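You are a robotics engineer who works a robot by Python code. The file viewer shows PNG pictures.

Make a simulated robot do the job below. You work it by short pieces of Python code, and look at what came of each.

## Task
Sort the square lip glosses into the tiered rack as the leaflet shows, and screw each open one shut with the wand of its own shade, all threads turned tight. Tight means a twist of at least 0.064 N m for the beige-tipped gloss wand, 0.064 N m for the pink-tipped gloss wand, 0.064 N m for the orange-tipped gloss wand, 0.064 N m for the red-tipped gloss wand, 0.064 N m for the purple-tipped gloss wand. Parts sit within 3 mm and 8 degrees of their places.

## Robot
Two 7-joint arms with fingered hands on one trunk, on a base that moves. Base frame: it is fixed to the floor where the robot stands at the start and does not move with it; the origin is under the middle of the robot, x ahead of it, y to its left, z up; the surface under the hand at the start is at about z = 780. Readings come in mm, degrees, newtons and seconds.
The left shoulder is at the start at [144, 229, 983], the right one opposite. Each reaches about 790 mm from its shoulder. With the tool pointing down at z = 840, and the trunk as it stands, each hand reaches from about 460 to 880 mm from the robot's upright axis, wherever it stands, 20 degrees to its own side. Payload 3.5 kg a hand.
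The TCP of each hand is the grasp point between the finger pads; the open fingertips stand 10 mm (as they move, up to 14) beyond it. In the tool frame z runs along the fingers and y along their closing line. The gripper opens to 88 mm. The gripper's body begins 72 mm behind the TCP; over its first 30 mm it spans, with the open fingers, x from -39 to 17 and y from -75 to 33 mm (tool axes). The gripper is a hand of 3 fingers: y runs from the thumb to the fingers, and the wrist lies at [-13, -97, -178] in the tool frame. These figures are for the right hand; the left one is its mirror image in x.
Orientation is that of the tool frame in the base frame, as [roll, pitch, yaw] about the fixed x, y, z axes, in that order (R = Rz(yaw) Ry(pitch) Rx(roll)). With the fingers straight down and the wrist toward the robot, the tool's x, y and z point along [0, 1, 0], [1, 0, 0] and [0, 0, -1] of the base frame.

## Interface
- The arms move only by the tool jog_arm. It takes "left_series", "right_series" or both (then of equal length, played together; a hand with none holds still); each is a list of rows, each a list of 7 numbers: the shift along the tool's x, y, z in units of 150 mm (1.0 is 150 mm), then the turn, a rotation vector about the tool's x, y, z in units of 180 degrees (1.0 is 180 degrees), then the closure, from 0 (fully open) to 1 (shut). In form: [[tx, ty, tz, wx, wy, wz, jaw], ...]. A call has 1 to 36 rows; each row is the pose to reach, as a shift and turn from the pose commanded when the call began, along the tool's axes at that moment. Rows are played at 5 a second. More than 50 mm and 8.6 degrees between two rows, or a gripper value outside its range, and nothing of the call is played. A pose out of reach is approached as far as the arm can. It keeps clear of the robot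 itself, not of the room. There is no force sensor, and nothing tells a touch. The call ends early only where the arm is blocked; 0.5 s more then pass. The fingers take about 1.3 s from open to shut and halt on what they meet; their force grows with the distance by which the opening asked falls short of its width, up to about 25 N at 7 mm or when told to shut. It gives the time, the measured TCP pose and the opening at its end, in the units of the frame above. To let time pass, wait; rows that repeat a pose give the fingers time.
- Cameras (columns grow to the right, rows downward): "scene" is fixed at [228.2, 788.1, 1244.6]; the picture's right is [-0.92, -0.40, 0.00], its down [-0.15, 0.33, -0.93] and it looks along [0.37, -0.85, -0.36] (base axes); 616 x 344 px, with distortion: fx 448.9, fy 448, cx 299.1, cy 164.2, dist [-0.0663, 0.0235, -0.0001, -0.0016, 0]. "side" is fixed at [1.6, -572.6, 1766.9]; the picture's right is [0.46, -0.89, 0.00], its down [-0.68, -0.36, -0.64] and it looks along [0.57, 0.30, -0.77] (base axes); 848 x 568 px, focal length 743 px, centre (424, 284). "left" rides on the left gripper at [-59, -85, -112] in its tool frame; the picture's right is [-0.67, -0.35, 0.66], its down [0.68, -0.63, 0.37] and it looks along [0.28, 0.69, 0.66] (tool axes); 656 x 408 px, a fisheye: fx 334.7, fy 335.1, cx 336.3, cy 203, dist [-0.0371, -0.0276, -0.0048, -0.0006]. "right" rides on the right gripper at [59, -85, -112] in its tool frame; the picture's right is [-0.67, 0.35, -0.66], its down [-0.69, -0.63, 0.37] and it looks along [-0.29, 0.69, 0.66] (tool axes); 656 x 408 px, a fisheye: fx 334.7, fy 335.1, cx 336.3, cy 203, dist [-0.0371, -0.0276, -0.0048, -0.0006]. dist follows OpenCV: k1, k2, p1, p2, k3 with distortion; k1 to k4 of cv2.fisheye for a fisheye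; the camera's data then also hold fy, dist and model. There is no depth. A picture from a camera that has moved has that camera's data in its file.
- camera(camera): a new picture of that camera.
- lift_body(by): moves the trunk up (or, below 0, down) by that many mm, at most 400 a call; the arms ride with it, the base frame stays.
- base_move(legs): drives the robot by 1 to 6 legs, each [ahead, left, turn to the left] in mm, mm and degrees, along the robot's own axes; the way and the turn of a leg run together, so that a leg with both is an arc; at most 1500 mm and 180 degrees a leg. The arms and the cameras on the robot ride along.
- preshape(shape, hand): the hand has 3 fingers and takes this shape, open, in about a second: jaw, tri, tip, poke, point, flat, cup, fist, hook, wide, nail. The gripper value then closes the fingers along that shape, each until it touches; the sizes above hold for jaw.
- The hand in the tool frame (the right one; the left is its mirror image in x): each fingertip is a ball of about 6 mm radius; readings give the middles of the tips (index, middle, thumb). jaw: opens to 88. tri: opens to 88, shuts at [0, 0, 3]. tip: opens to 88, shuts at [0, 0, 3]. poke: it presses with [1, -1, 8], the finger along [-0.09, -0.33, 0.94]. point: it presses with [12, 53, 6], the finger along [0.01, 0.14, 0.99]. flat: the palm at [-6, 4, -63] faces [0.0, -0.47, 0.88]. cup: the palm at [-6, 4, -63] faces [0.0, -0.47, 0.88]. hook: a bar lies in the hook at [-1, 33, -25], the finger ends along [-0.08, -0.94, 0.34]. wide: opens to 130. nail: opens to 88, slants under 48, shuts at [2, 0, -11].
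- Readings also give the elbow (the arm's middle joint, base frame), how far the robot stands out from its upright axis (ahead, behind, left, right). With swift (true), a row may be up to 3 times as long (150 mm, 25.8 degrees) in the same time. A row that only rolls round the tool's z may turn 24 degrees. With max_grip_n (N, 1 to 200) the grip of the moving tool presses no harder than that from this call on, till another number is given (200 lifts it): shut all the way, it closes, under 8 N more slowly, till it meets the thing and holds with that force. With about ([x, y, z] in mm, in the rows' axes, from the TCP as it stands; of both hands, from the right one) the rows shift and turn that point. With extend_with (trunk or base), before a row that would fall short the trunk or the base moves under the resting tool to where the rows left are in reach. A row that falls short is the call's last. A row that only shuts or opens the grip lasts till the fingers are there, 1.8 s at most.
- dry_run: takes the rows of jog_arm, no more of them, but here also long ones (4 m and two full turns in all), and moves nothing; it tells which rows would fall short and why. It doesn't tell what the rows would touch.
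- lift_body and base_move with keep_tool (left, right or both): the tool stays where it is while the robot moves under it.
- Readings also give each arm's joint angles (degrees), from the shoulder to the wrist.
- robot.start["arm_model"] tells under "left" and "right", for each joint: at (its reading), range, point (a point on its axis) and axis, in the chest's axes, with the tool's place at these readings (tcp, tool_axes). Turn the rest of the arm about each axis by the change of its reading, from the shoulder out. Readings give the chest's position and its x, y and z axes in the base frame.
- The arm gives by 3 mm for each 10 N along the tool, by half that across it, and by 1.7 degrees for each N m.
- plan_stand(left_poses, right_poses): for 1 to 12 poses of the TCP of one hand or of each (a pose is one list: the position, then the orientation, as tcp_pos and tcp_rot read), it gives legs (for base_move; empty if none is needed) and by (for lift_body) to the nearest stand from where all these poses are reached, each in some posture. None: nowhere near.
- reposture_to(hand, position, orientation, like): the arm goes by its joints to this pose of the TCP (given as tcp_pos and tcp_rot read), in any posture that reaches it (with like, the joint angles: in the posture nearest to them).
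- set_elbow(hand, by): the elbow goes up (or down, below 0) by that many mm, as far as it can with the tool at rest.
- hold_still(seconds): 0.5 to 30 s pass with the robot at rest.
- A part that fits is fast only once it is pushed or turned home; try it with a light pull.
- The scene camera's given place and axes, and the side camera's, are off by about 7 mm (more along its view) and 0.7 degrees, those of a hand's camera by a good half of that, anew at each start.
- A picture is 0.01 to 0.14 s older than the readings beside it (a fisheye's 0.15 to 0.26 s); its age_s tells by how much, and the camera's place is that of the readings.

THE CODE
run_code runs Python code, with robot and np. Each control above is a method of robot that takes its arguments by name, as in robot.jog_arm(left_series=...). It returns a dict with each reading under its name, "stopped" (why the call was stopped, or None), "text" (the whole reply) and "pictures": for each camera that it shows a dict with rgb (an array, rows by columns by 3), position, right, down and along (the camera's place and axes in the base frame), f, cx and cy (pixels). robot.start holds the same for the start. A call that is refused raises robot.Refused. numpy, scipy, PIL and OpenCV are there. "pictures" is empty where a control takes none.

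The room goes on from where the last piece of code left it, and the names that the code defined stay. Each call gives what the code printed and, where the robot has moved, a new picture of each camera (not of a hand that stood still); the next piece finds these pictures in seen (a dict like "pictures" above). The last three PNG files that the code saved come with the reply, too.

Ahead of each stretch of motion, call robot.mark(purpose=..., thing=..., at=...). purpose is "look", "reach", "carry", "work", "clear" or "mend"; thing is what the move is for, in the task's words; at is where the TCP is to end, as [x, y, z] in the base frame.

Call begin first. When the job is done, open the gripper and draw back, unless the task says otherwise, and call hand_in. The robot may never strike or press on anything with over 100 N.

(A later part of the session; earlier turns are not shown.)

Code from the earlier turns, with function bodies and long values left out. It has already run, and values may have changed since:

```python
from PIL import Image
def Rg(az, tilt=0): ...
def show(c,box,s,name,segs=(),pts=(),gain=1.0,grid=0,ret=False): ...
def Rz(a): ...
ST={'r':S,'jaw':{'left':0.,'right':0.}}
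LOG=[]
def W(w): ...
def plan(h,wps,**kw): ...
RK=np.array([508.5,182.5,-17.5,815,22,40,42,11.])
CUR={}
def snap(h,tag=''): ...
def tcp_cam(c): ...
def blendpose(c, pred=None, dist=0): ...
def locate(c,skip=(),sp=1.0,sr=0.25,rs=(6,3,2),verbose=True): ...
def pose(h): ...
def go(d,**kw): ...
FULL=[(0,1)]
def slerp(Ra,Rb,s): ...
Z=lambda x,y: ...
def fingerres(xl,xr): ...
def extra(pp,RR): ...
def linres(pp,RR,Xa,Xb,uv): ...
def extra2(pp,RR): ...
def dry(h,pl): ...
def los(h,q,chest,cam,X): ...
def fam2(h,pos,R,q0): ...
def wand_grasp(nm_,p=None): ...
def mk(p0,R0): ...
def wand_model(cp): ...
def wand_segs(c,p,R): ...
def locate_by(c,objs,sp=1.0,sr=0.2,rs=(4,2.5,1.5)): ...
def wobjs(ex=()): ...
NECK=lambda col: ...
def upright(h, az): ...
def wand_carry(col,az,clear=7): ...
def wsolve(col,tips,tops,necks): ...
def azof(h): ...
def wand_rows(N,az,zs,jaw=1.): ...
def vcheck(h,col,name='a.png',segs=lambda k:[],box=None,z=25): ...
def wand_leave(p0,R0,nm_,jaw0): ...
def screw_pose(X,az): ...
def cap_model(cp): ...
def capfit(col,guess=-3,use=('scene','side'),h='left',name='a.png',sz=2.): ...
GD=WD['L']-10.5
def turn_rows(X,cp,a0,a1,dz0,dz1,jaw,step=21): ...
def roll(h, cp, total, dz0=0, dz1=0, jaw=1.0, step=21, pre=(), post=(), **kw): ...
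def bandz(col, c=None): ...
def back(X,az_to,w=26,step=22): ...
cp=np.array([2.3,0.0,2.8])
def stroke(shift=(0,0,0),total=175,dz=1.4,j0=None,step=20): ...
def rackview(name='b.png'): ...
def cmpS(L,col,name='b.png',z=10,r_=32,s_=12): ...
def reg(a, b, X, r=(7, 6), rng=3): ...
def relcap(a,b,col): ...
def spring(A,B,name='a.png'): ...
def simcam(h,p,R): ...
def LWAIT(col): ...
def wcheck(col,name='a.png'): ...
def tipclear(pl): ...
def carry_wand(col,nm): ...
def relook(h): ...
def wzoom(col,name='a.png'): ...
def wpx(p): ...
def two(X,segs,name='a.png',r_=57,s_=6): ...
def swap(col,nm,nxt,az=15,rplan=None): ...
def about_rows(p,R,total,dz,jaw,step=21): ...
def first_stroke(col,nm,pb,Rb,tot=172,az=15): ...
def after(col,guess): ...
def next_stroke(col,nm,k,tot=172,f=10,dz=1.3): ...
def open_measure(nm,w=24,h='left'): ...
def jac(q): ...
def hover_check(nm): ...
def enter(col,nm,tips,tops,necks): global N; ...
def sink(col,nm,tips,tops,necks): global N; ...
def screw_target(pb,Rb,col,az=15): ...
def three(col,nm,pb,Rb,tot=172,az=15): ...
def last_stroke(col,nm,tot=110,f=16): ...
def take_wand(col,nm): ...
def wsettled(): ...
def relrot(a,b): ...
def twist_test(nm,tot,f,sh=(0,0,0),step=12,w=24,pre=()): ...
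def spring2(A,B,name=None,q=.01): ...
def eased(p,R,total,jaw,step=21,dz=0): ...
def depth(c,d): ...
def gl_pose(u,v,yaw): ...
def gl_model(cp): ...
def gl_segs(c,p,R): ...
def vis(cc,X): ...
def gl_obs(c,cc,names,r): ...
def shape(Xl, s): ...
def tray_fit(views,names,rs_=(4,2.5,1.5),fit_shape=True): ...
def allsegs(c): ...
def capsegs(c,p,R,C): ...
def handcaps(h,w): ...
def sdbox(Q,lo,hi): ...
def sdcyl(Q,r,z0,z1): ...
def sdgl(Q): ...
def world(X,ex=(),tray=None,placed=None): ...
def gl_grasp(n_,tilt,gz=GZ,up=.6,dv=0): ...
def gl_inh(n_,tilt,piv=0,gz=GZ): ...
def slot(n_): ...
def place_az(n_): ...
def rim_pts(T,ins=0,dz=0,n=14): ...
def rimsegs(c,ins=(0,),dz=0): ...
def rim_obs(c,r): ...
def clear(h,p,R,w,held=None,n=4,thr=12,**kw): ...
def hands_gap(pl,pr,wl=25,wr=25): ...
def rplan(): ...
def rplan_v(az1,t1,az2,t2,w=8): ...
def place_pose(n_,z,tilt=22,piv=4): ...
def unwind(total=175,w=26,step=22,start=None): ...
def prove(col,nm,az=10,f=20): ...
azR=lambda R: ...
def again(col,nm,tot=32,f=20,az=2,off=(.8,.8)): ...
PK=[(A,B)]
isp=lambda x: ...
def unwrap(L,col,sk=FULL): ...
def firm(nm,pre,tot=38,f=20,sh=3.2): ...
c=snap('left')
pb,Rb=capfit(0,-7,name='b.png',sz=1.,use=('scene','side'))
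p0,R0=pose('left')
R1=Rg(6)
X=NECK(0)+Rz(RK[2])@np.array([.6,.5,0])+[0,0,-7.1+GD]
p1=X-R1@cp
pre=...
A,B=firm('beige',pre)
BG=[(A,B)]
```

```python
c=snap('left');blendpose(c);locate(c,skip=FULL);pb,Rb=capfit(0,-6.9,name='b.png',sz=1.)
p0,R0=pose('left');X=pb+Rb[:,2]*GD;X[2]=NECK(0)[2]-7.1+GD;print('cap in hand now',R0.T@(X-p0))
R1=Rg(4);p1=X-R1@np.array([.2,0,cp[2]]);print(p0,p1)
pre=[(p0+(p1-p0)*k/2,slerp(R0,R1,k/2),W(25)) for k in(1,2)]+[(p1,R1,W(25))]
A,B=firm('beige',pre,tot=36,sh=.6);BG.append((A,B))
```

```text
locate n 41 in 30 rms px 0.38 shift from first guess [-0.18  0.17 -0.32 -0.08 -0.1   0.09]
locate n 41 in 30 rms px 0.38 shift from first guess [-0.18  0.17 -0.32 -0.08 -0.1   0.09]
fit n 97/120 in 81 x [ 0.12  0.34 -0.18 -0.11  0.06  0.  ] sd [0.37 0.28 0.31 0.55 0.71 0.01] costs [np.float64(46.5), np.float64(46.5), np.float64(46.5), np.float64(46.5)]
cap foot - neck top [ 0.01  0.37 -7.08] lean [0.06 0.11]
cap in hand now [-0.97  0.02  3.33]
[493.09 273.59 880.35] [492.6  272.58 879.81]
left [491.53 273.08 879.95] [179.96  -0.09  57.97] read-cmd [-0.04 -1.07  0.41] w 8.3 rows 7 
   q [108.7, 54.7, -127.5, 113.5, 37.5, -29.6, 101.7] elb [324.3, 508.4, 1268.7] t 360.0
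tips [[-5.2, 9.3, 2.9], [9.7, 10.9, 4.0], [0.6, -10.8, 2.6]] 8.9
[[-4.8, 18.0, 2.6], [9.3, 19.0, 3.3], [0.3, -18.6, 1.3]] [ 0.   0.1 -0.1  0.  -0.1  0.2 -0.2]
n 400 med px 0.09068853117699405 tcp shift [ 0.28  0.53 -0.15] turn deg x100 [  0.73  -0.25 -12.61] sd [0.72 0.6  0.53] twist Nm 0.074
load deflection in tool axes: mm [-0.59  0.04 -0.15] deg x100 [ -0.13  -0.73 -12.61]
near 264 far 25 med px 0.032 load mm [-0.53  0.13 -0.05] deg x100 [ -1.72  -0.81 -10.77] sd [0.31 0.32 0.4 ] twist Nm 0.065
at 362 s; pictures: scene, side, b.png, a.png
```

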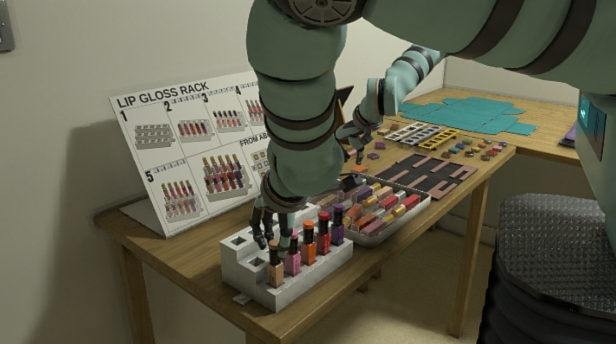

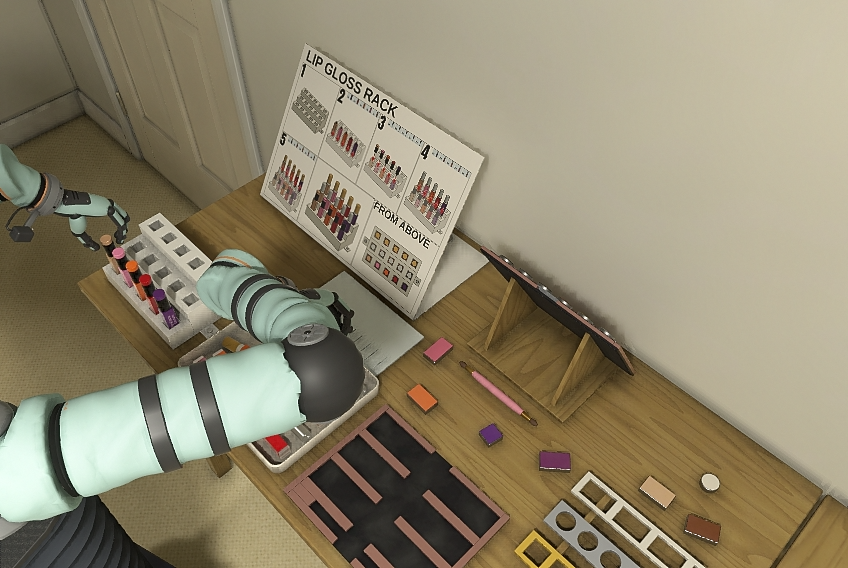

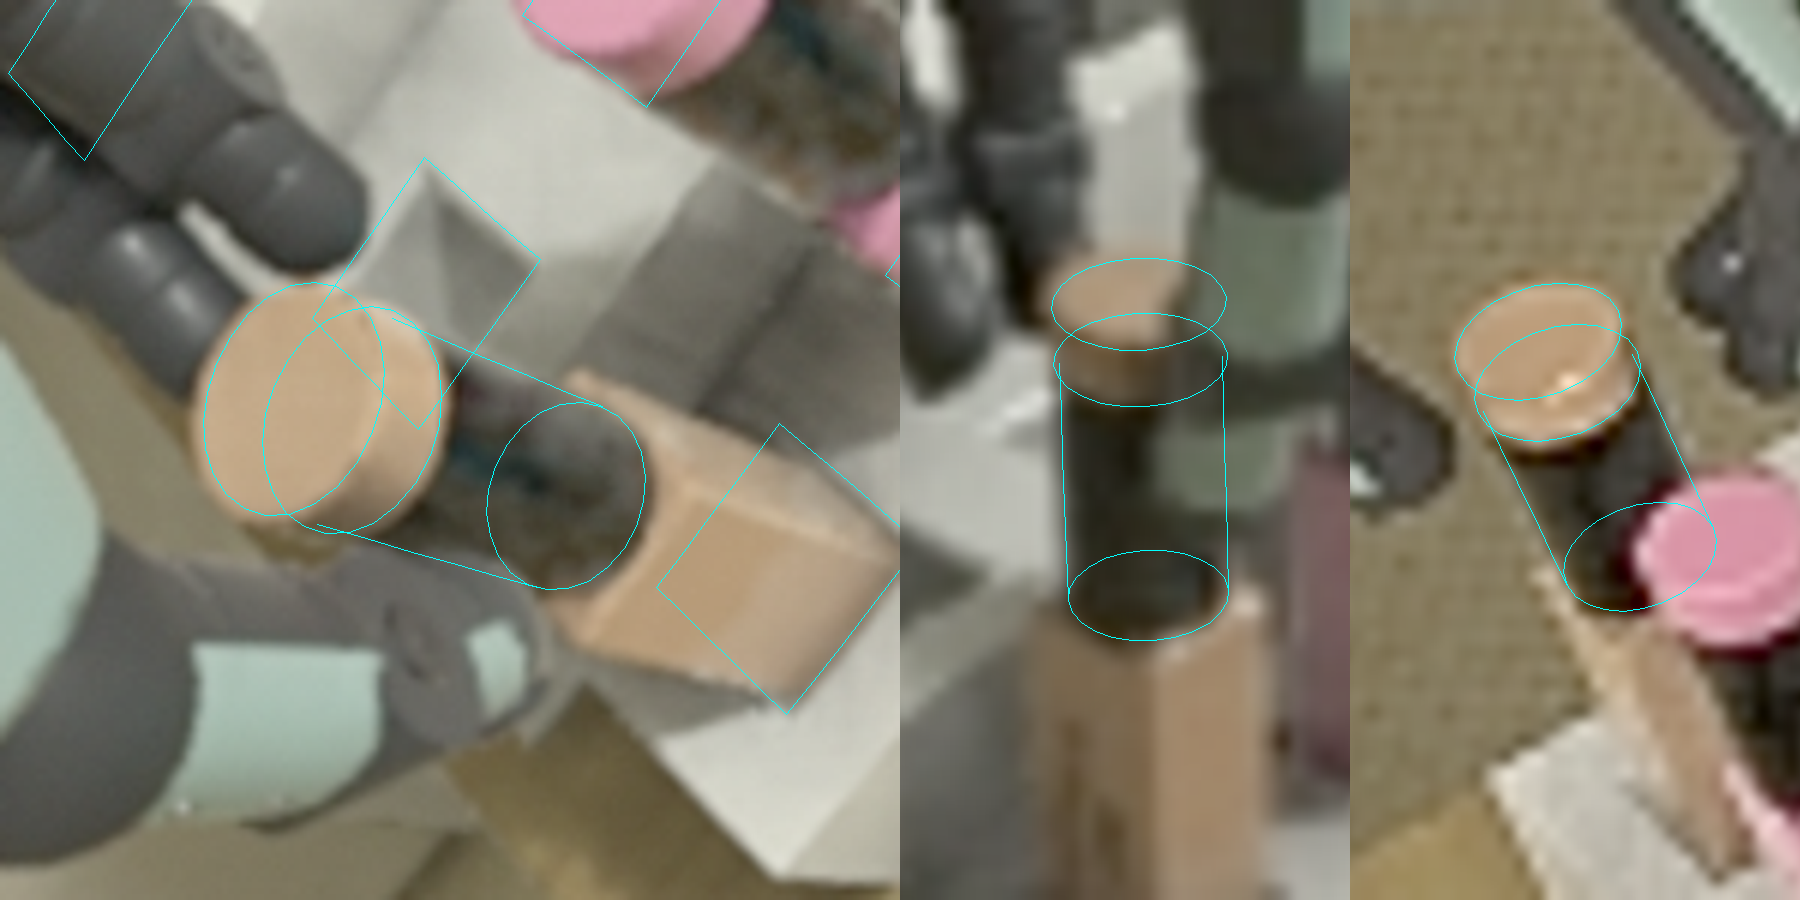

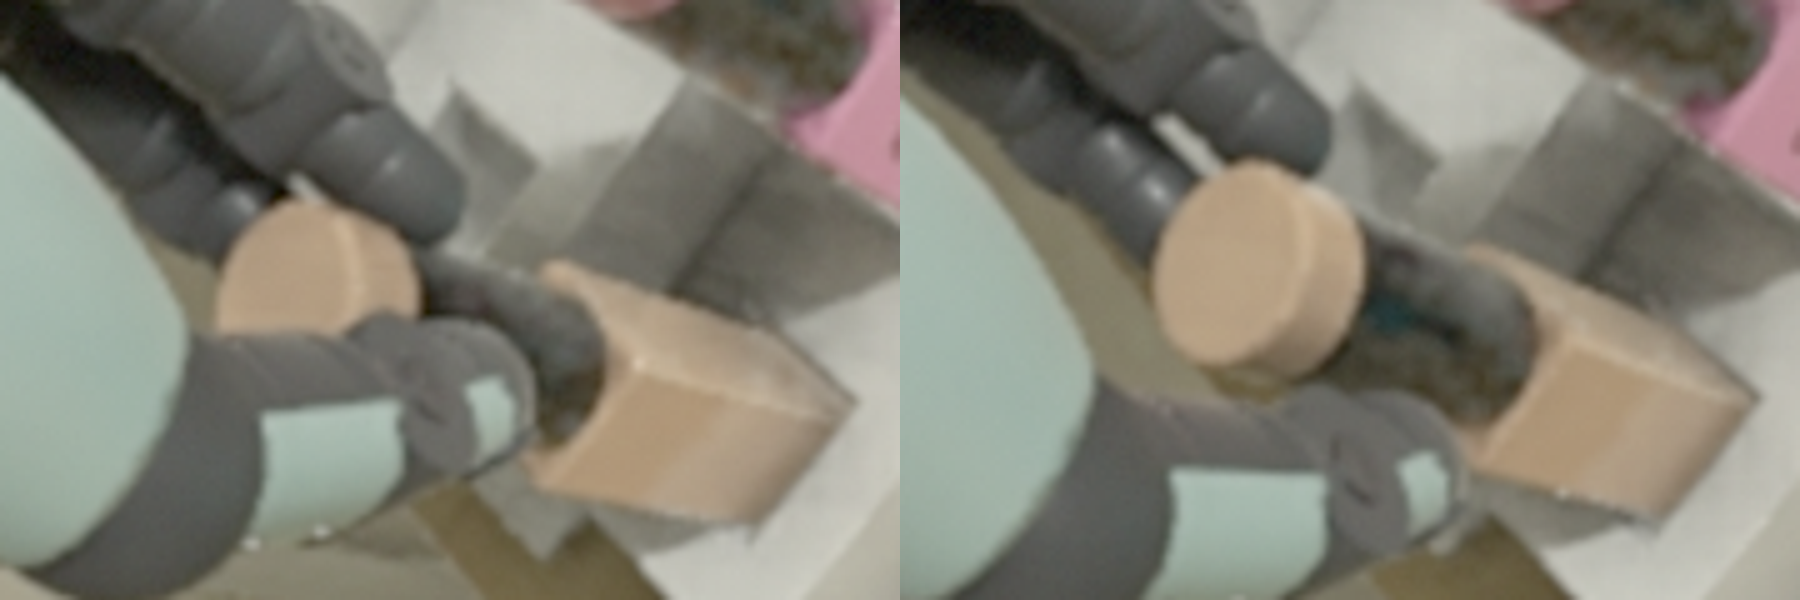

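```python
c=snap('left');blendpose(c);locate(c,skip=FULL);pb,Rb=capfit(0,-6.9,name='b.png',sz=1.)
p0,R0=pose('left');X=pb+Rb[:,2]*GD;X[2]=NECK(0)[2]-7.1+GD;print('cap in hand now',R0.T@(X-p0))
R1=Rg(4);p1=X-R1@np.array([.2,0,cp[2]]);print(p0,p1)
pre=[(p0+(p1-p0)*k/2,slerp(R0,R1,k/2),W(25)) for k in(1,2)]+[(p1,R1,W(25))]
A,B=firm('beige',pre,tot=38,sh=.6);BG.append((A,B))
```

```text
locate n 43 in 32 rms px 0.39 shift from first guess [-0.38 -0.07 -0.15 -0.16 -0.09  0.03]
locate n 43 in 32 rms px 0.39 shift from first guess [-0.38 -0.07 -0.15 -0.16 -0.09  0.03]
fit n 97/120 in 82 x [0.62 0.54 0.1  0.29 0.48 0.  ] sd [0.36 0.3  0.29 0.67 0.69 0.01] costs [np.float64(47.2), np.float64(48.1), np.float64(48.1), np.float64(48.1)]
cap foot - neck top [ 0.48  0.69 -6.8 ] lean [ 0.48 -0.29]
cap in hand now [1.19 1.29 2.77]
[491.55 272.45 879.77] [493.31 272.57 879.81]
left [492.47 273.66 880.17] [-179.95    0.05   55.97] read-cmd [0.81 0.6  1.08] w 8.0 rows 7 
   q [109.1, 54.3, -128.8, 112.2, 36.3, -26.0, 99.7] elb [322.4, 507.6, 1276.3] t 364.5
tips [[-6.0, 14.6, 4.3], [9.9, 3.6, 0.7], [-3.1, -10.1, 2.0]] 7.7
[[-4.7, 19.7, 3.1], [9.8, 18.3, 3.0], [-0.9, -18.9, 3.2]] [ 0.1  0.  -0.1  0.   0.   0.2 -0.1]
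n 400 med px 0.08868514445211417 tcp shift [-0.3  -0.71  0.24] turn deg x100 [-1.44  6.89 -5.43] sd [0.95 0.64 0.58] twist Nm 0.032
load deflection in tool axes: mm [ 0.76 -0.15  0.24] deg x100 [-4.93  5.03 -5.42]
near 284 far 23 med px 0.044 load mm [ 0.67 -0.19  0.18] deg x100 [-3.46  5.84 -7.5 ] sd [0.54 0.36 0.37] twist Nm 0.041
at 366 s; pictures: scene, side, b.png, a.png
```

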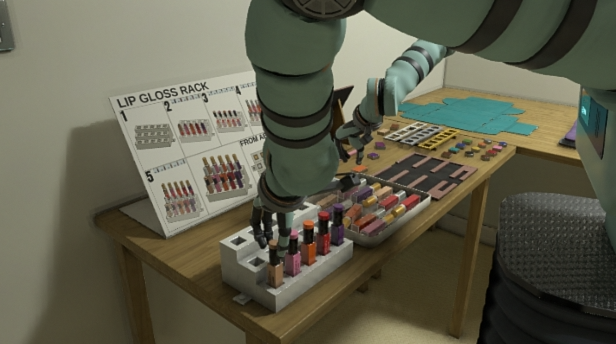

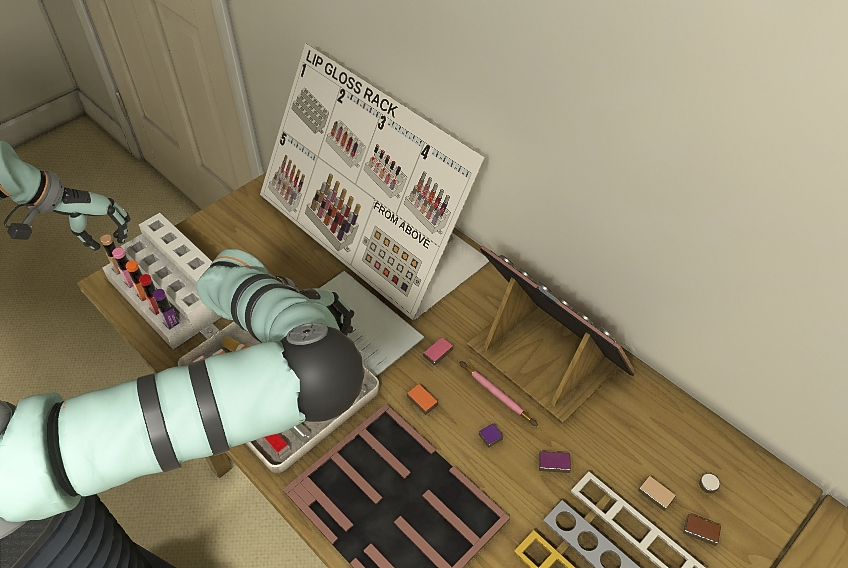

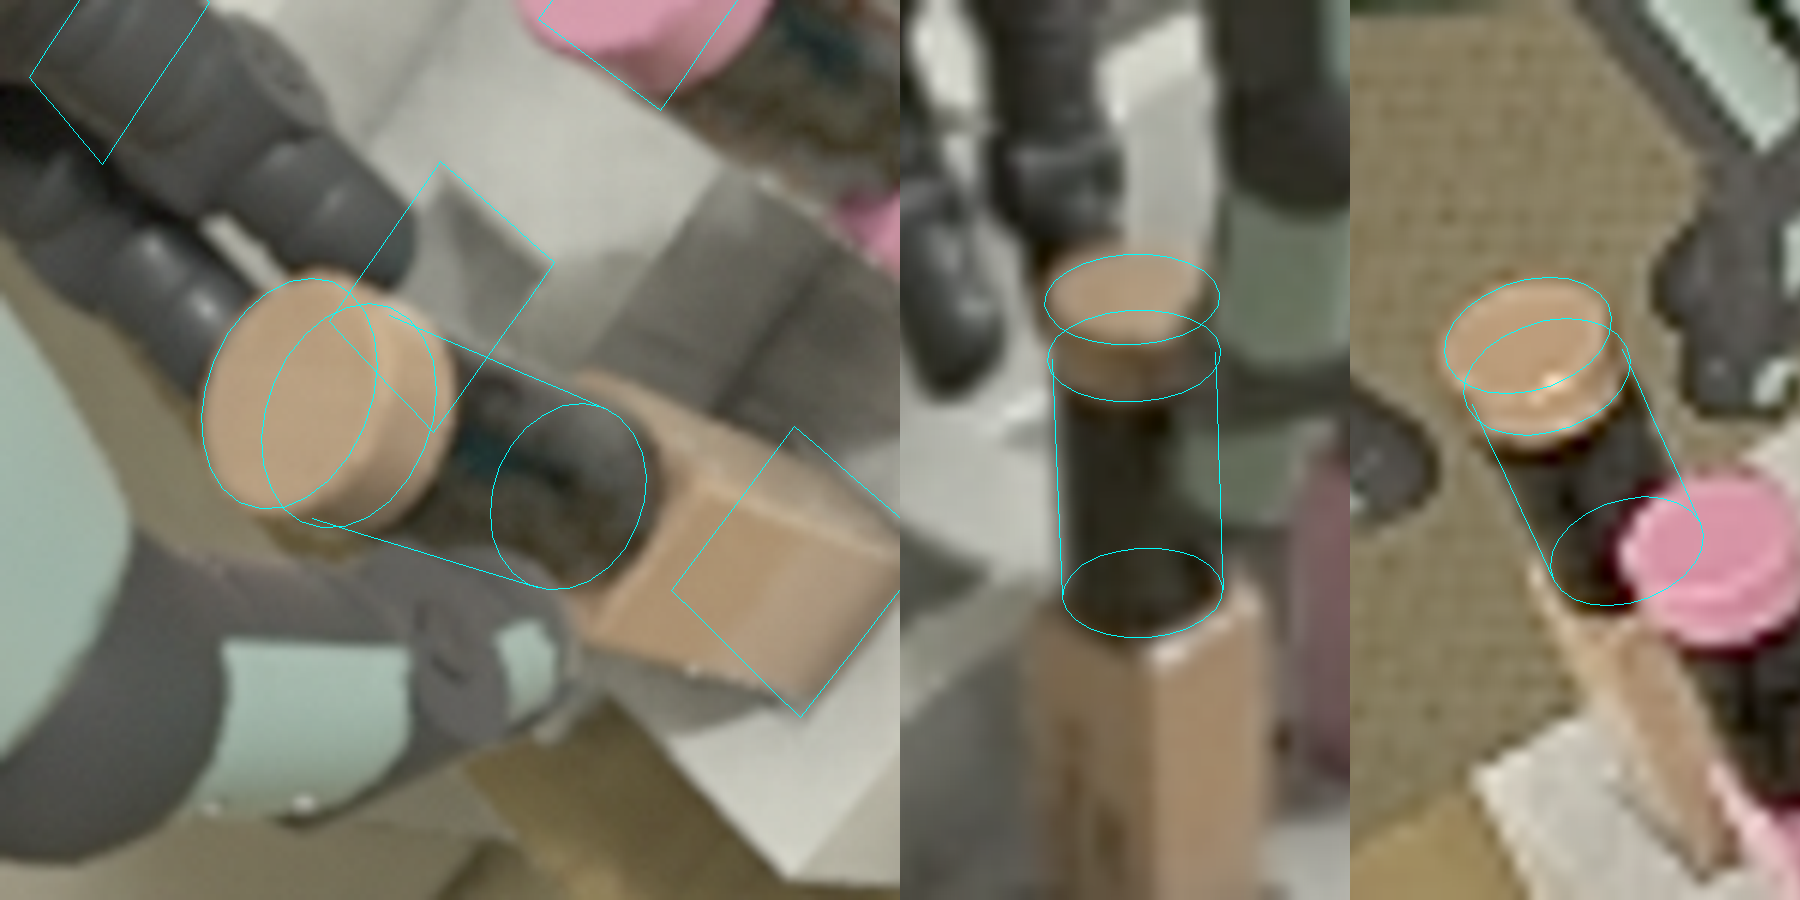

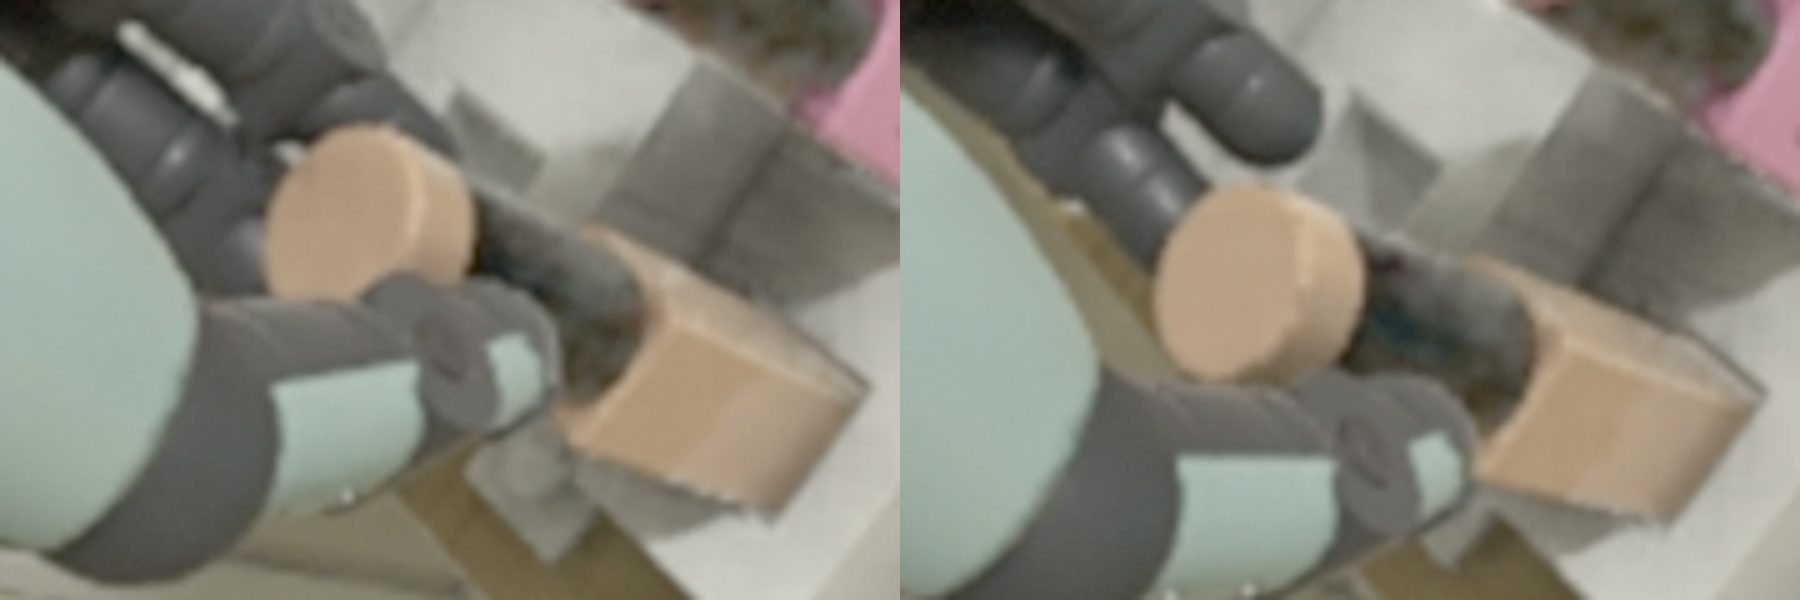

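```python
c=snap('left');blendpose(c);locate(c,skip=FULL);pb,Rb=capfit(0,-6.9,name='b.png',sz=1.)
p0,R0=pose('left');X=pb+Rb[:,2]*GD;X[2]=NECK(0)[2]-7.1+GD;print('cap in hand now',R0.T@(X-p0))
R1=Rg(10);p1=X-R1@np.array([.6,0,cp[2]]);print(p0,p1)
pre=[(p0+(p1-p0)*k/2,slerp(R0,R1,k/2),W(25)) for k in(1,2)]+[(p1,R1,W(25))]
rows=pre+[(p1,R1,1.)]+about_rows(p1,R1,24,0,1.,12.1)
robot.mark(purpose='work',thing='beige-tipped gloss wand',at=list(rows[-1][0]))
r=go({'left':rows},max_grip_n=20,tag='beige st1');print(r['left_fingertips']);LASTC=rows[-1]
show(CUR['left'],(260,205,440,325),5,'a.png',gain=1.8)
```

```text
locate n 42 in 30 rms px 0.36 shift from first guess [-0.19 -0.26 -0.05 -0.14 -0.12 -0.04]
locate n 42 in 30 rms px 0.36 shift from first guess [-0.19 -0.26 -0.05 -0.14 -0.12 -0.04]
fit n 94/120 in 83 x [ 1.    0.78 -0.05  0.4   0.12  0.  ] sd [0.35 0.28 0.31 0.68 0.66 0.01] costs [np.float64(49.2), np.float64(49.3), np.float64(49.8), np.float64(49.8)]
cap foot - neck top [ 0.74  1.02 -6.95] lean [ 0.12 -0.4 ]
cap in hand now [0.41 0.72 3.68]
[492.69 273.03 880.69] [493.61 272.37 879.81]
left [492.43 272.34 880.04] [-179.85   -0.13   75.93] read-cmd [-0.57 -0.15  0.6 ] w 10.4 rows 6 
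   q [105.9, 52.2, -123.1, 115.1, 47.3, -48.5, 118.2] elb [328.3, 499.9, 1262.8] t 368.7
[[-1.7, 11.9, 3.1], [10.4, 9.1, 3.0], [-3.6, -11.1, 1.8]]
at 369 s; pictures: scene, left, side, b.png, a.png
```

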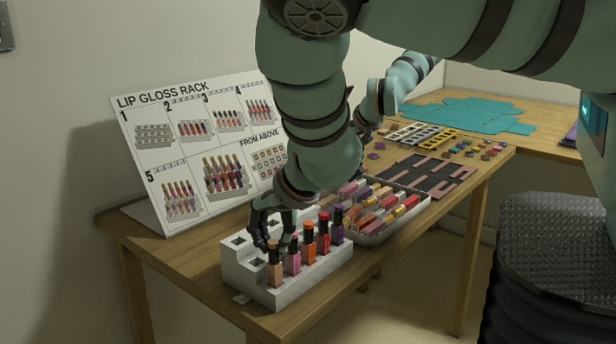

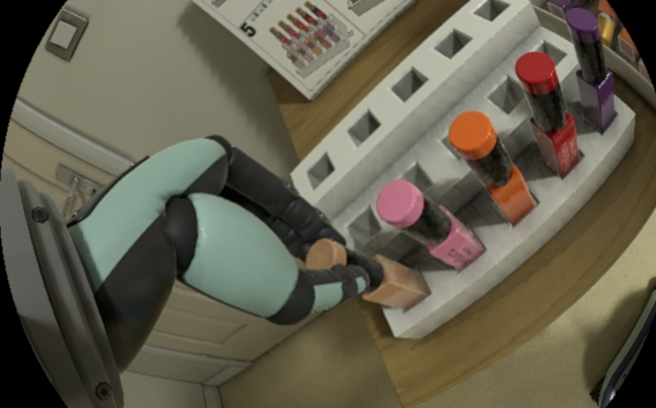

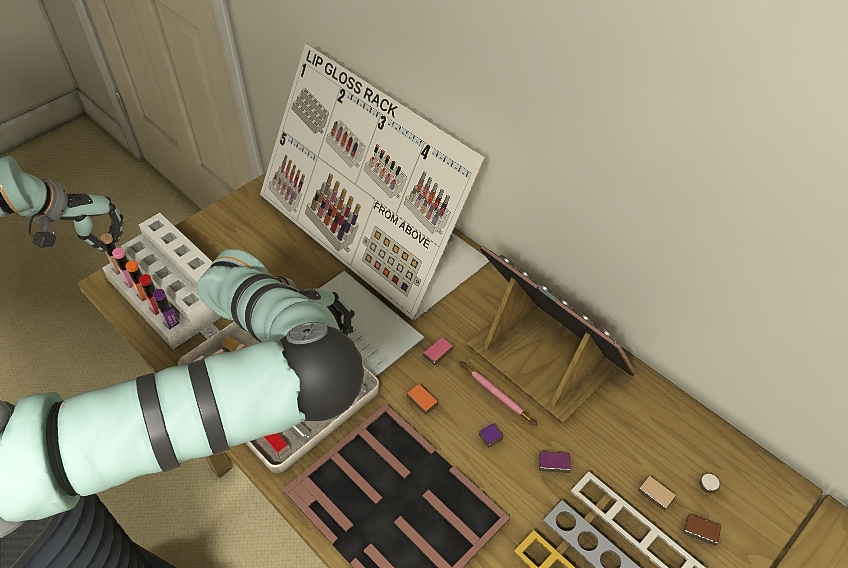

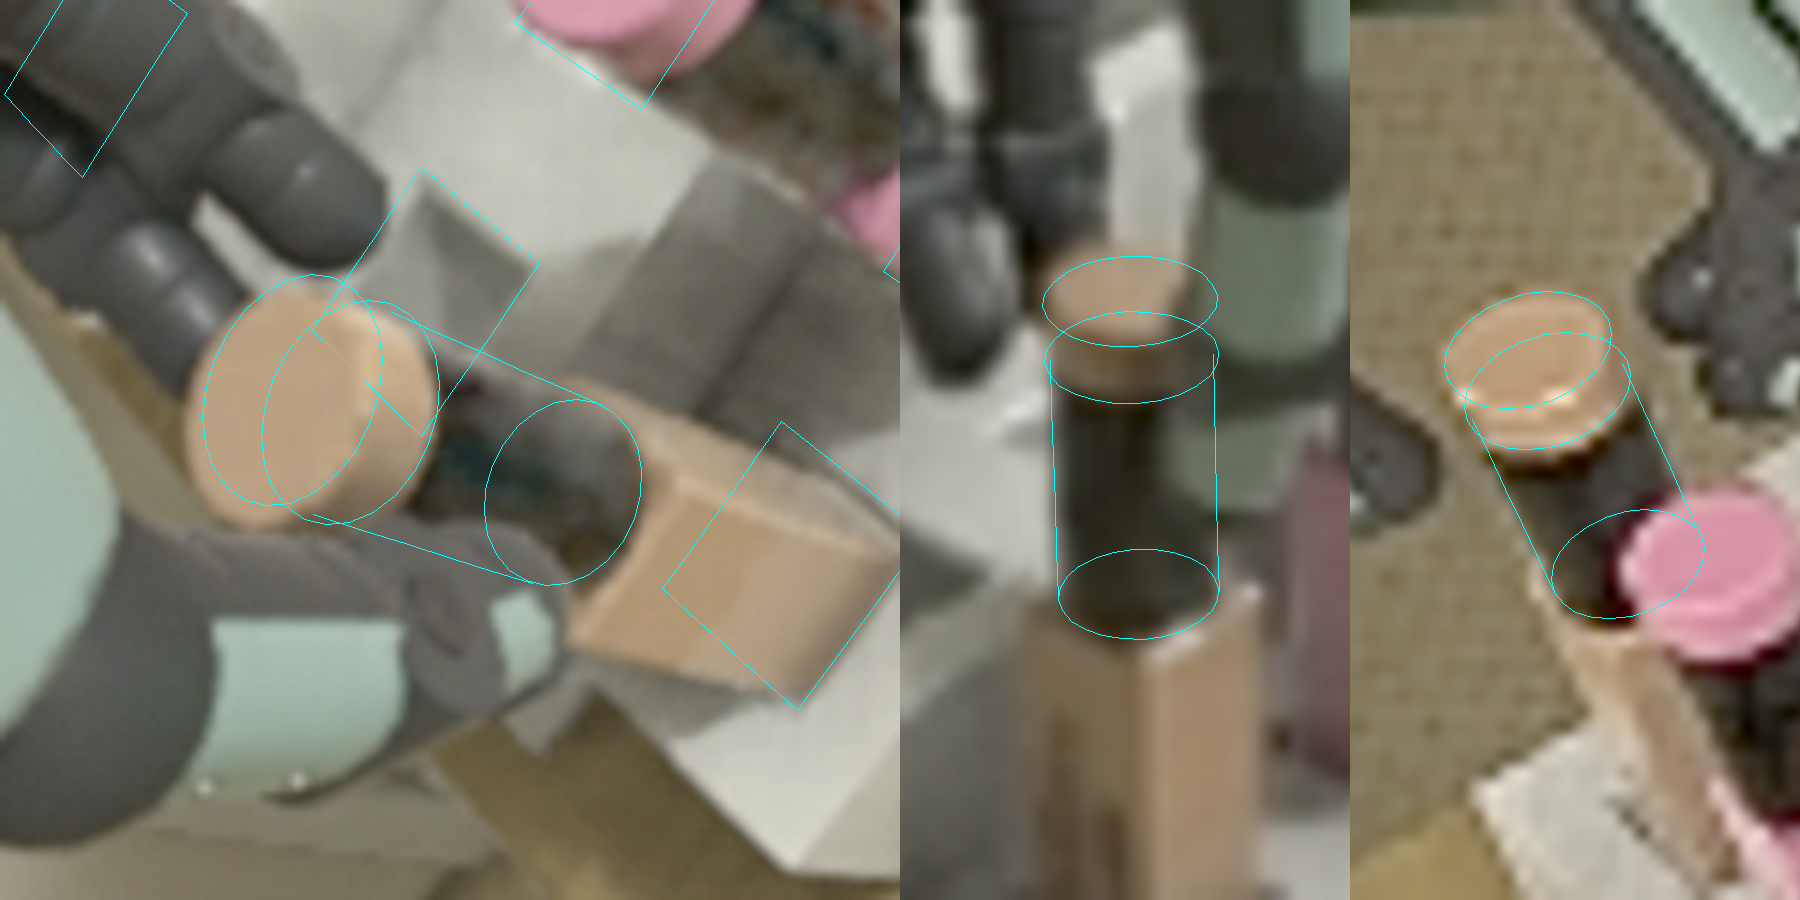

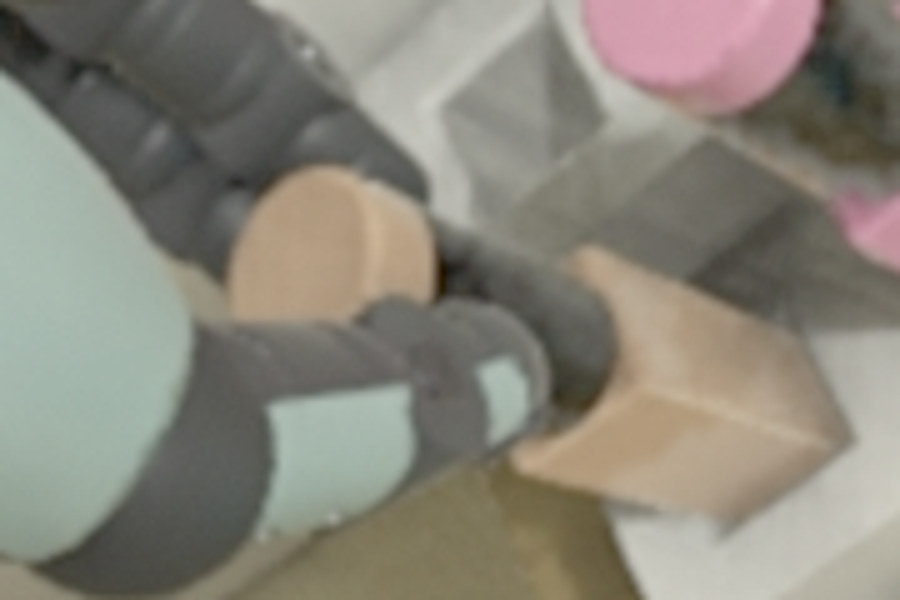

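```python
p,R=pose('left');rows=about_rows(p,R,7,0,1.,8)
r=go({'left':rows},max_grip_n=20,tag='beige st2');S=CUR['left'];print(r['left_fingertips'])
r=robot.hold_still(seconds=.5);ST['r']=r;print('tips',r['left_fingertips'],r['left_grip_width']);c=snap('left');blendpose(c,tcp_cam(S),0)
A,B=open_measure('beige',25);spring2(A,B);BG.append((A,B))
o=Image.new('RGB',(1800,600))
for k,c in enumerate([A[-1],B[-1]]): o.paste(show(c,(260,205,440,325),5,'',gain=1.8,ret=True),(900*k,0))
o.save('a.png')
```

```text
left [491.98 272.49 880.16] [-179.78   -0.21   69.02] read-cmd [-0.54  0.18  0.35] w 9.0 rows 1 
   q [105.3, 52.6, -124.4, 113.6, 43.0, -41.4, 111.8] elb [328.6, 503.4, 1265.9] t 369.7
[[-7.5, 3.2, 0.3], [10.8, 14.4, 3.9], [-1.0, -5.7, 0.8]]
tips [[-5.0, 2.2, 0.1], [3.0, 15.2, 5.0], [1.3, -6.4, 2.0]] 8.7
[[-4.1, 19.3, 2.7], [8.8, 19.2, 3.6], [0.1, -19.3, 1.9]] [ 0.1  0.1 -0.1  0.1  0.1  0.  -0.2]
n 375 med px 0.18269572763335873 tcp shift [0.46 1.68 0.11] turn deg x100 [ 11.2    5.79 -10.82] sd [1.18 0.82 0.59] twist Nm 0.064
load deflection in tool axes: mm [-1.74  0.17  0.1 ] deg x100 [ -9.38  -8.44 -10.8 ]
near 210 far 25 med px 0.1 load mm [-1.48  0.27 -0.07] deg x100 [-6.11 -9.2  -5.4 ] sd [1.9  0.72 0.66] twist Nm 0.036
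at 372 s; pictures: scene, left, side, a.png
```

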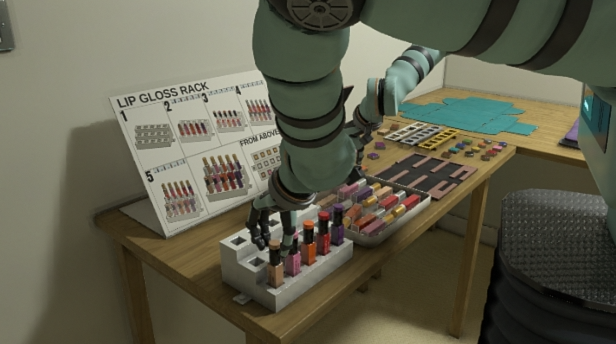

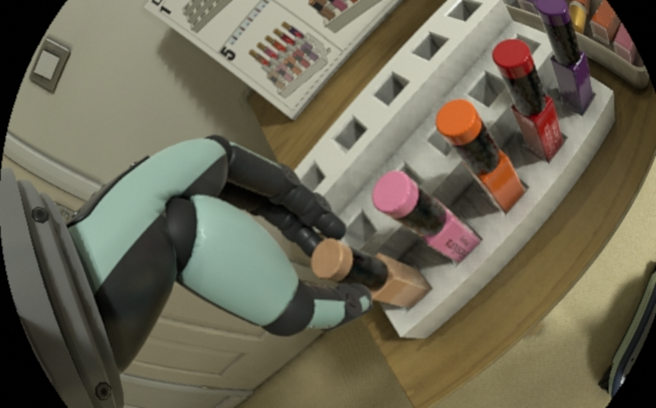

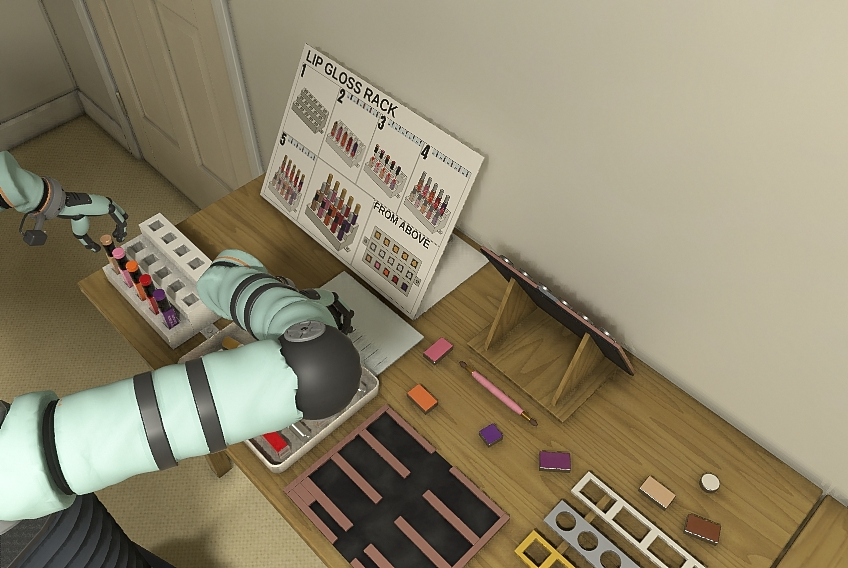

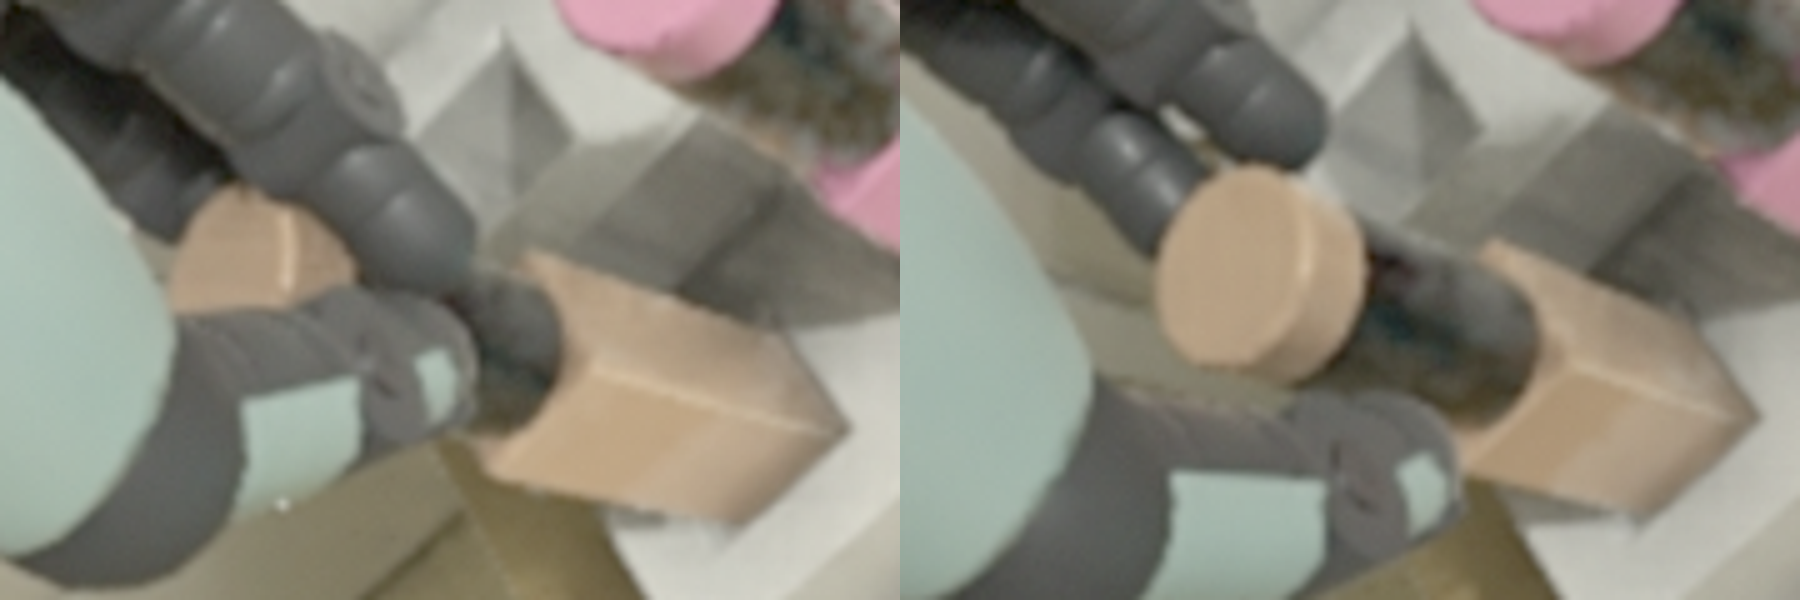

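```python
print([(i,LOG[i][1]['left_fingertips']) for i in range(95,len(LOG))])
c=snap('left');blendpose(c);locate(c,skip=FULL);pb,Rb=capfit(0,-6.9,name='b.png',sz=1.)
p0,R0=pose('left');X=pb+Rb[:,2]*GD;X[2]=NECK(0)[2]-7.1+GD;print('cap in hand now',R0.T@(X-p0))
R1=Rg(0);p1=X-R1@np.array([1.,0,cp[2]]);print(p0,p1)
pre=[(p0+(p1-p0)*.7,slerp(R0,R1,.7),W(25)),(p1,R1,W(25))]
A,B=firm('beige',pre,tot=30,f=12,sh=0);BG.append((A,B));print(LOG[-1][1]['left_fingertips'])
```

```text
[(95, [[-9.1, 0.2, 1.1], [10.2, 8.3, 2.4], [-3.6, -4.8, 0.5]]), (96, [[-0.5, 10.5, 3.0], [9.4, 10.4, 2.4], [-3.1, -11.5, 2.0]]), (97, [[-3.3, 0.0, 0.5], [9.1, 11.0, 2.8], [-0.7, -7.3, -0.1]]), (98, [[-4.1, 11.9, 3.3], [8.9, 9.2, 1.8], [-7.8, -9.4, 1.8]]), (99, [[-6.6, 2.4, 1.0], [10.7, 12.0, 4.8], [-2.7, -6.9, 1.0]]), (100, [[-1.3, 10.4, 2.4], [11.5, 10.5, 4.2], [-0.9, -11.0, 1.9]]), (101, [[-7.3, 14.1, 4.0], [9.9, 3.6, 0.7], [-3.1, -10.1, 2.0]]), (102, [[-1.7, 11.9, 3.1], [10.4, 9.1, 3.0], [-3.6, -11.1, 1.8]]), (103, [[-7.5, 3.2, 0.3], [10.8, 14.4, 3.9], [-1.0, -5.7, 0.8]])]
locate n 50 in 37 rms px 0.37 shift from first guess [ 0.98 -0.34 -0.87 -0.11 -0.2   0.  ]
locate n 50 in 37 rms px 0.37 shift from first guess [ 0.98 -0.34 -0.87 -0.11 -0.2   0.  ]
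fit n 100/120 in 82 x [ 0.49 -0.06 -0.11  0.23  0.26 -0.  ] sd [0.39 0.31 0.3  0.58 0.74 0.01] costs [np.float64(48.7), np.float64(48.7), np.float64(48.7), np.float64(48.8)]
cap foot - neck top [ 0.51  0.07 -7.01] lean [ 0.26 -0.23]
cap in hand now [0.1  0.24 2.08]
[492.8  272.19 879.09] [493.06 271.2  879.81]
left [491.67 271.59 879.79] [-179.9    -0.12   60.06] read-cmd [-0.71  0.23 -0.08] w 9.4 rows 6 
   q [104.7, 54.3, -124.7, 112.3, 39.5, -32.6, 101.3] elb [321.2, 513.3, 1267.3] t 374.5
tips [[-4.6, 10.8, 4.3], [10.6, 9.2, 3.0], [-2.9, -11.6, 2.1]] 9.7
[[-5.1, 18.9, 2.8], [9.5, 17.3, 3.2], [-0.8, -19.0, 3.4]] [ 0.1  0.  -0.1  0.   0.1  0.2 -0.2]
n 400 med px 0.07654198480295094 tcp shift [-0.38  0.29  0.37] turn deg x100 [  2.01   4.51 -10.97] sd [0.84 0.58 0.52] twist Nm 0.065
load deflection in tool axes: mm [-0.07  0.47  0.37] deg x100 [ -4.9    0.46 -10.98]
near 253 far 18 med px 0.04 load mm [-0.06  0.49  0.32] deg x100 [ -3.51   0.86 -10.39] sd [0.39 0.19 0.22] twist Nm 0.069
[[-4.6, 10.8, 4.3], [10.6, 9.2, 3.0], [-2.9, -11.6, 2.1]]
at 377 s; pictures: scene, left, side, b.png, a.png
```

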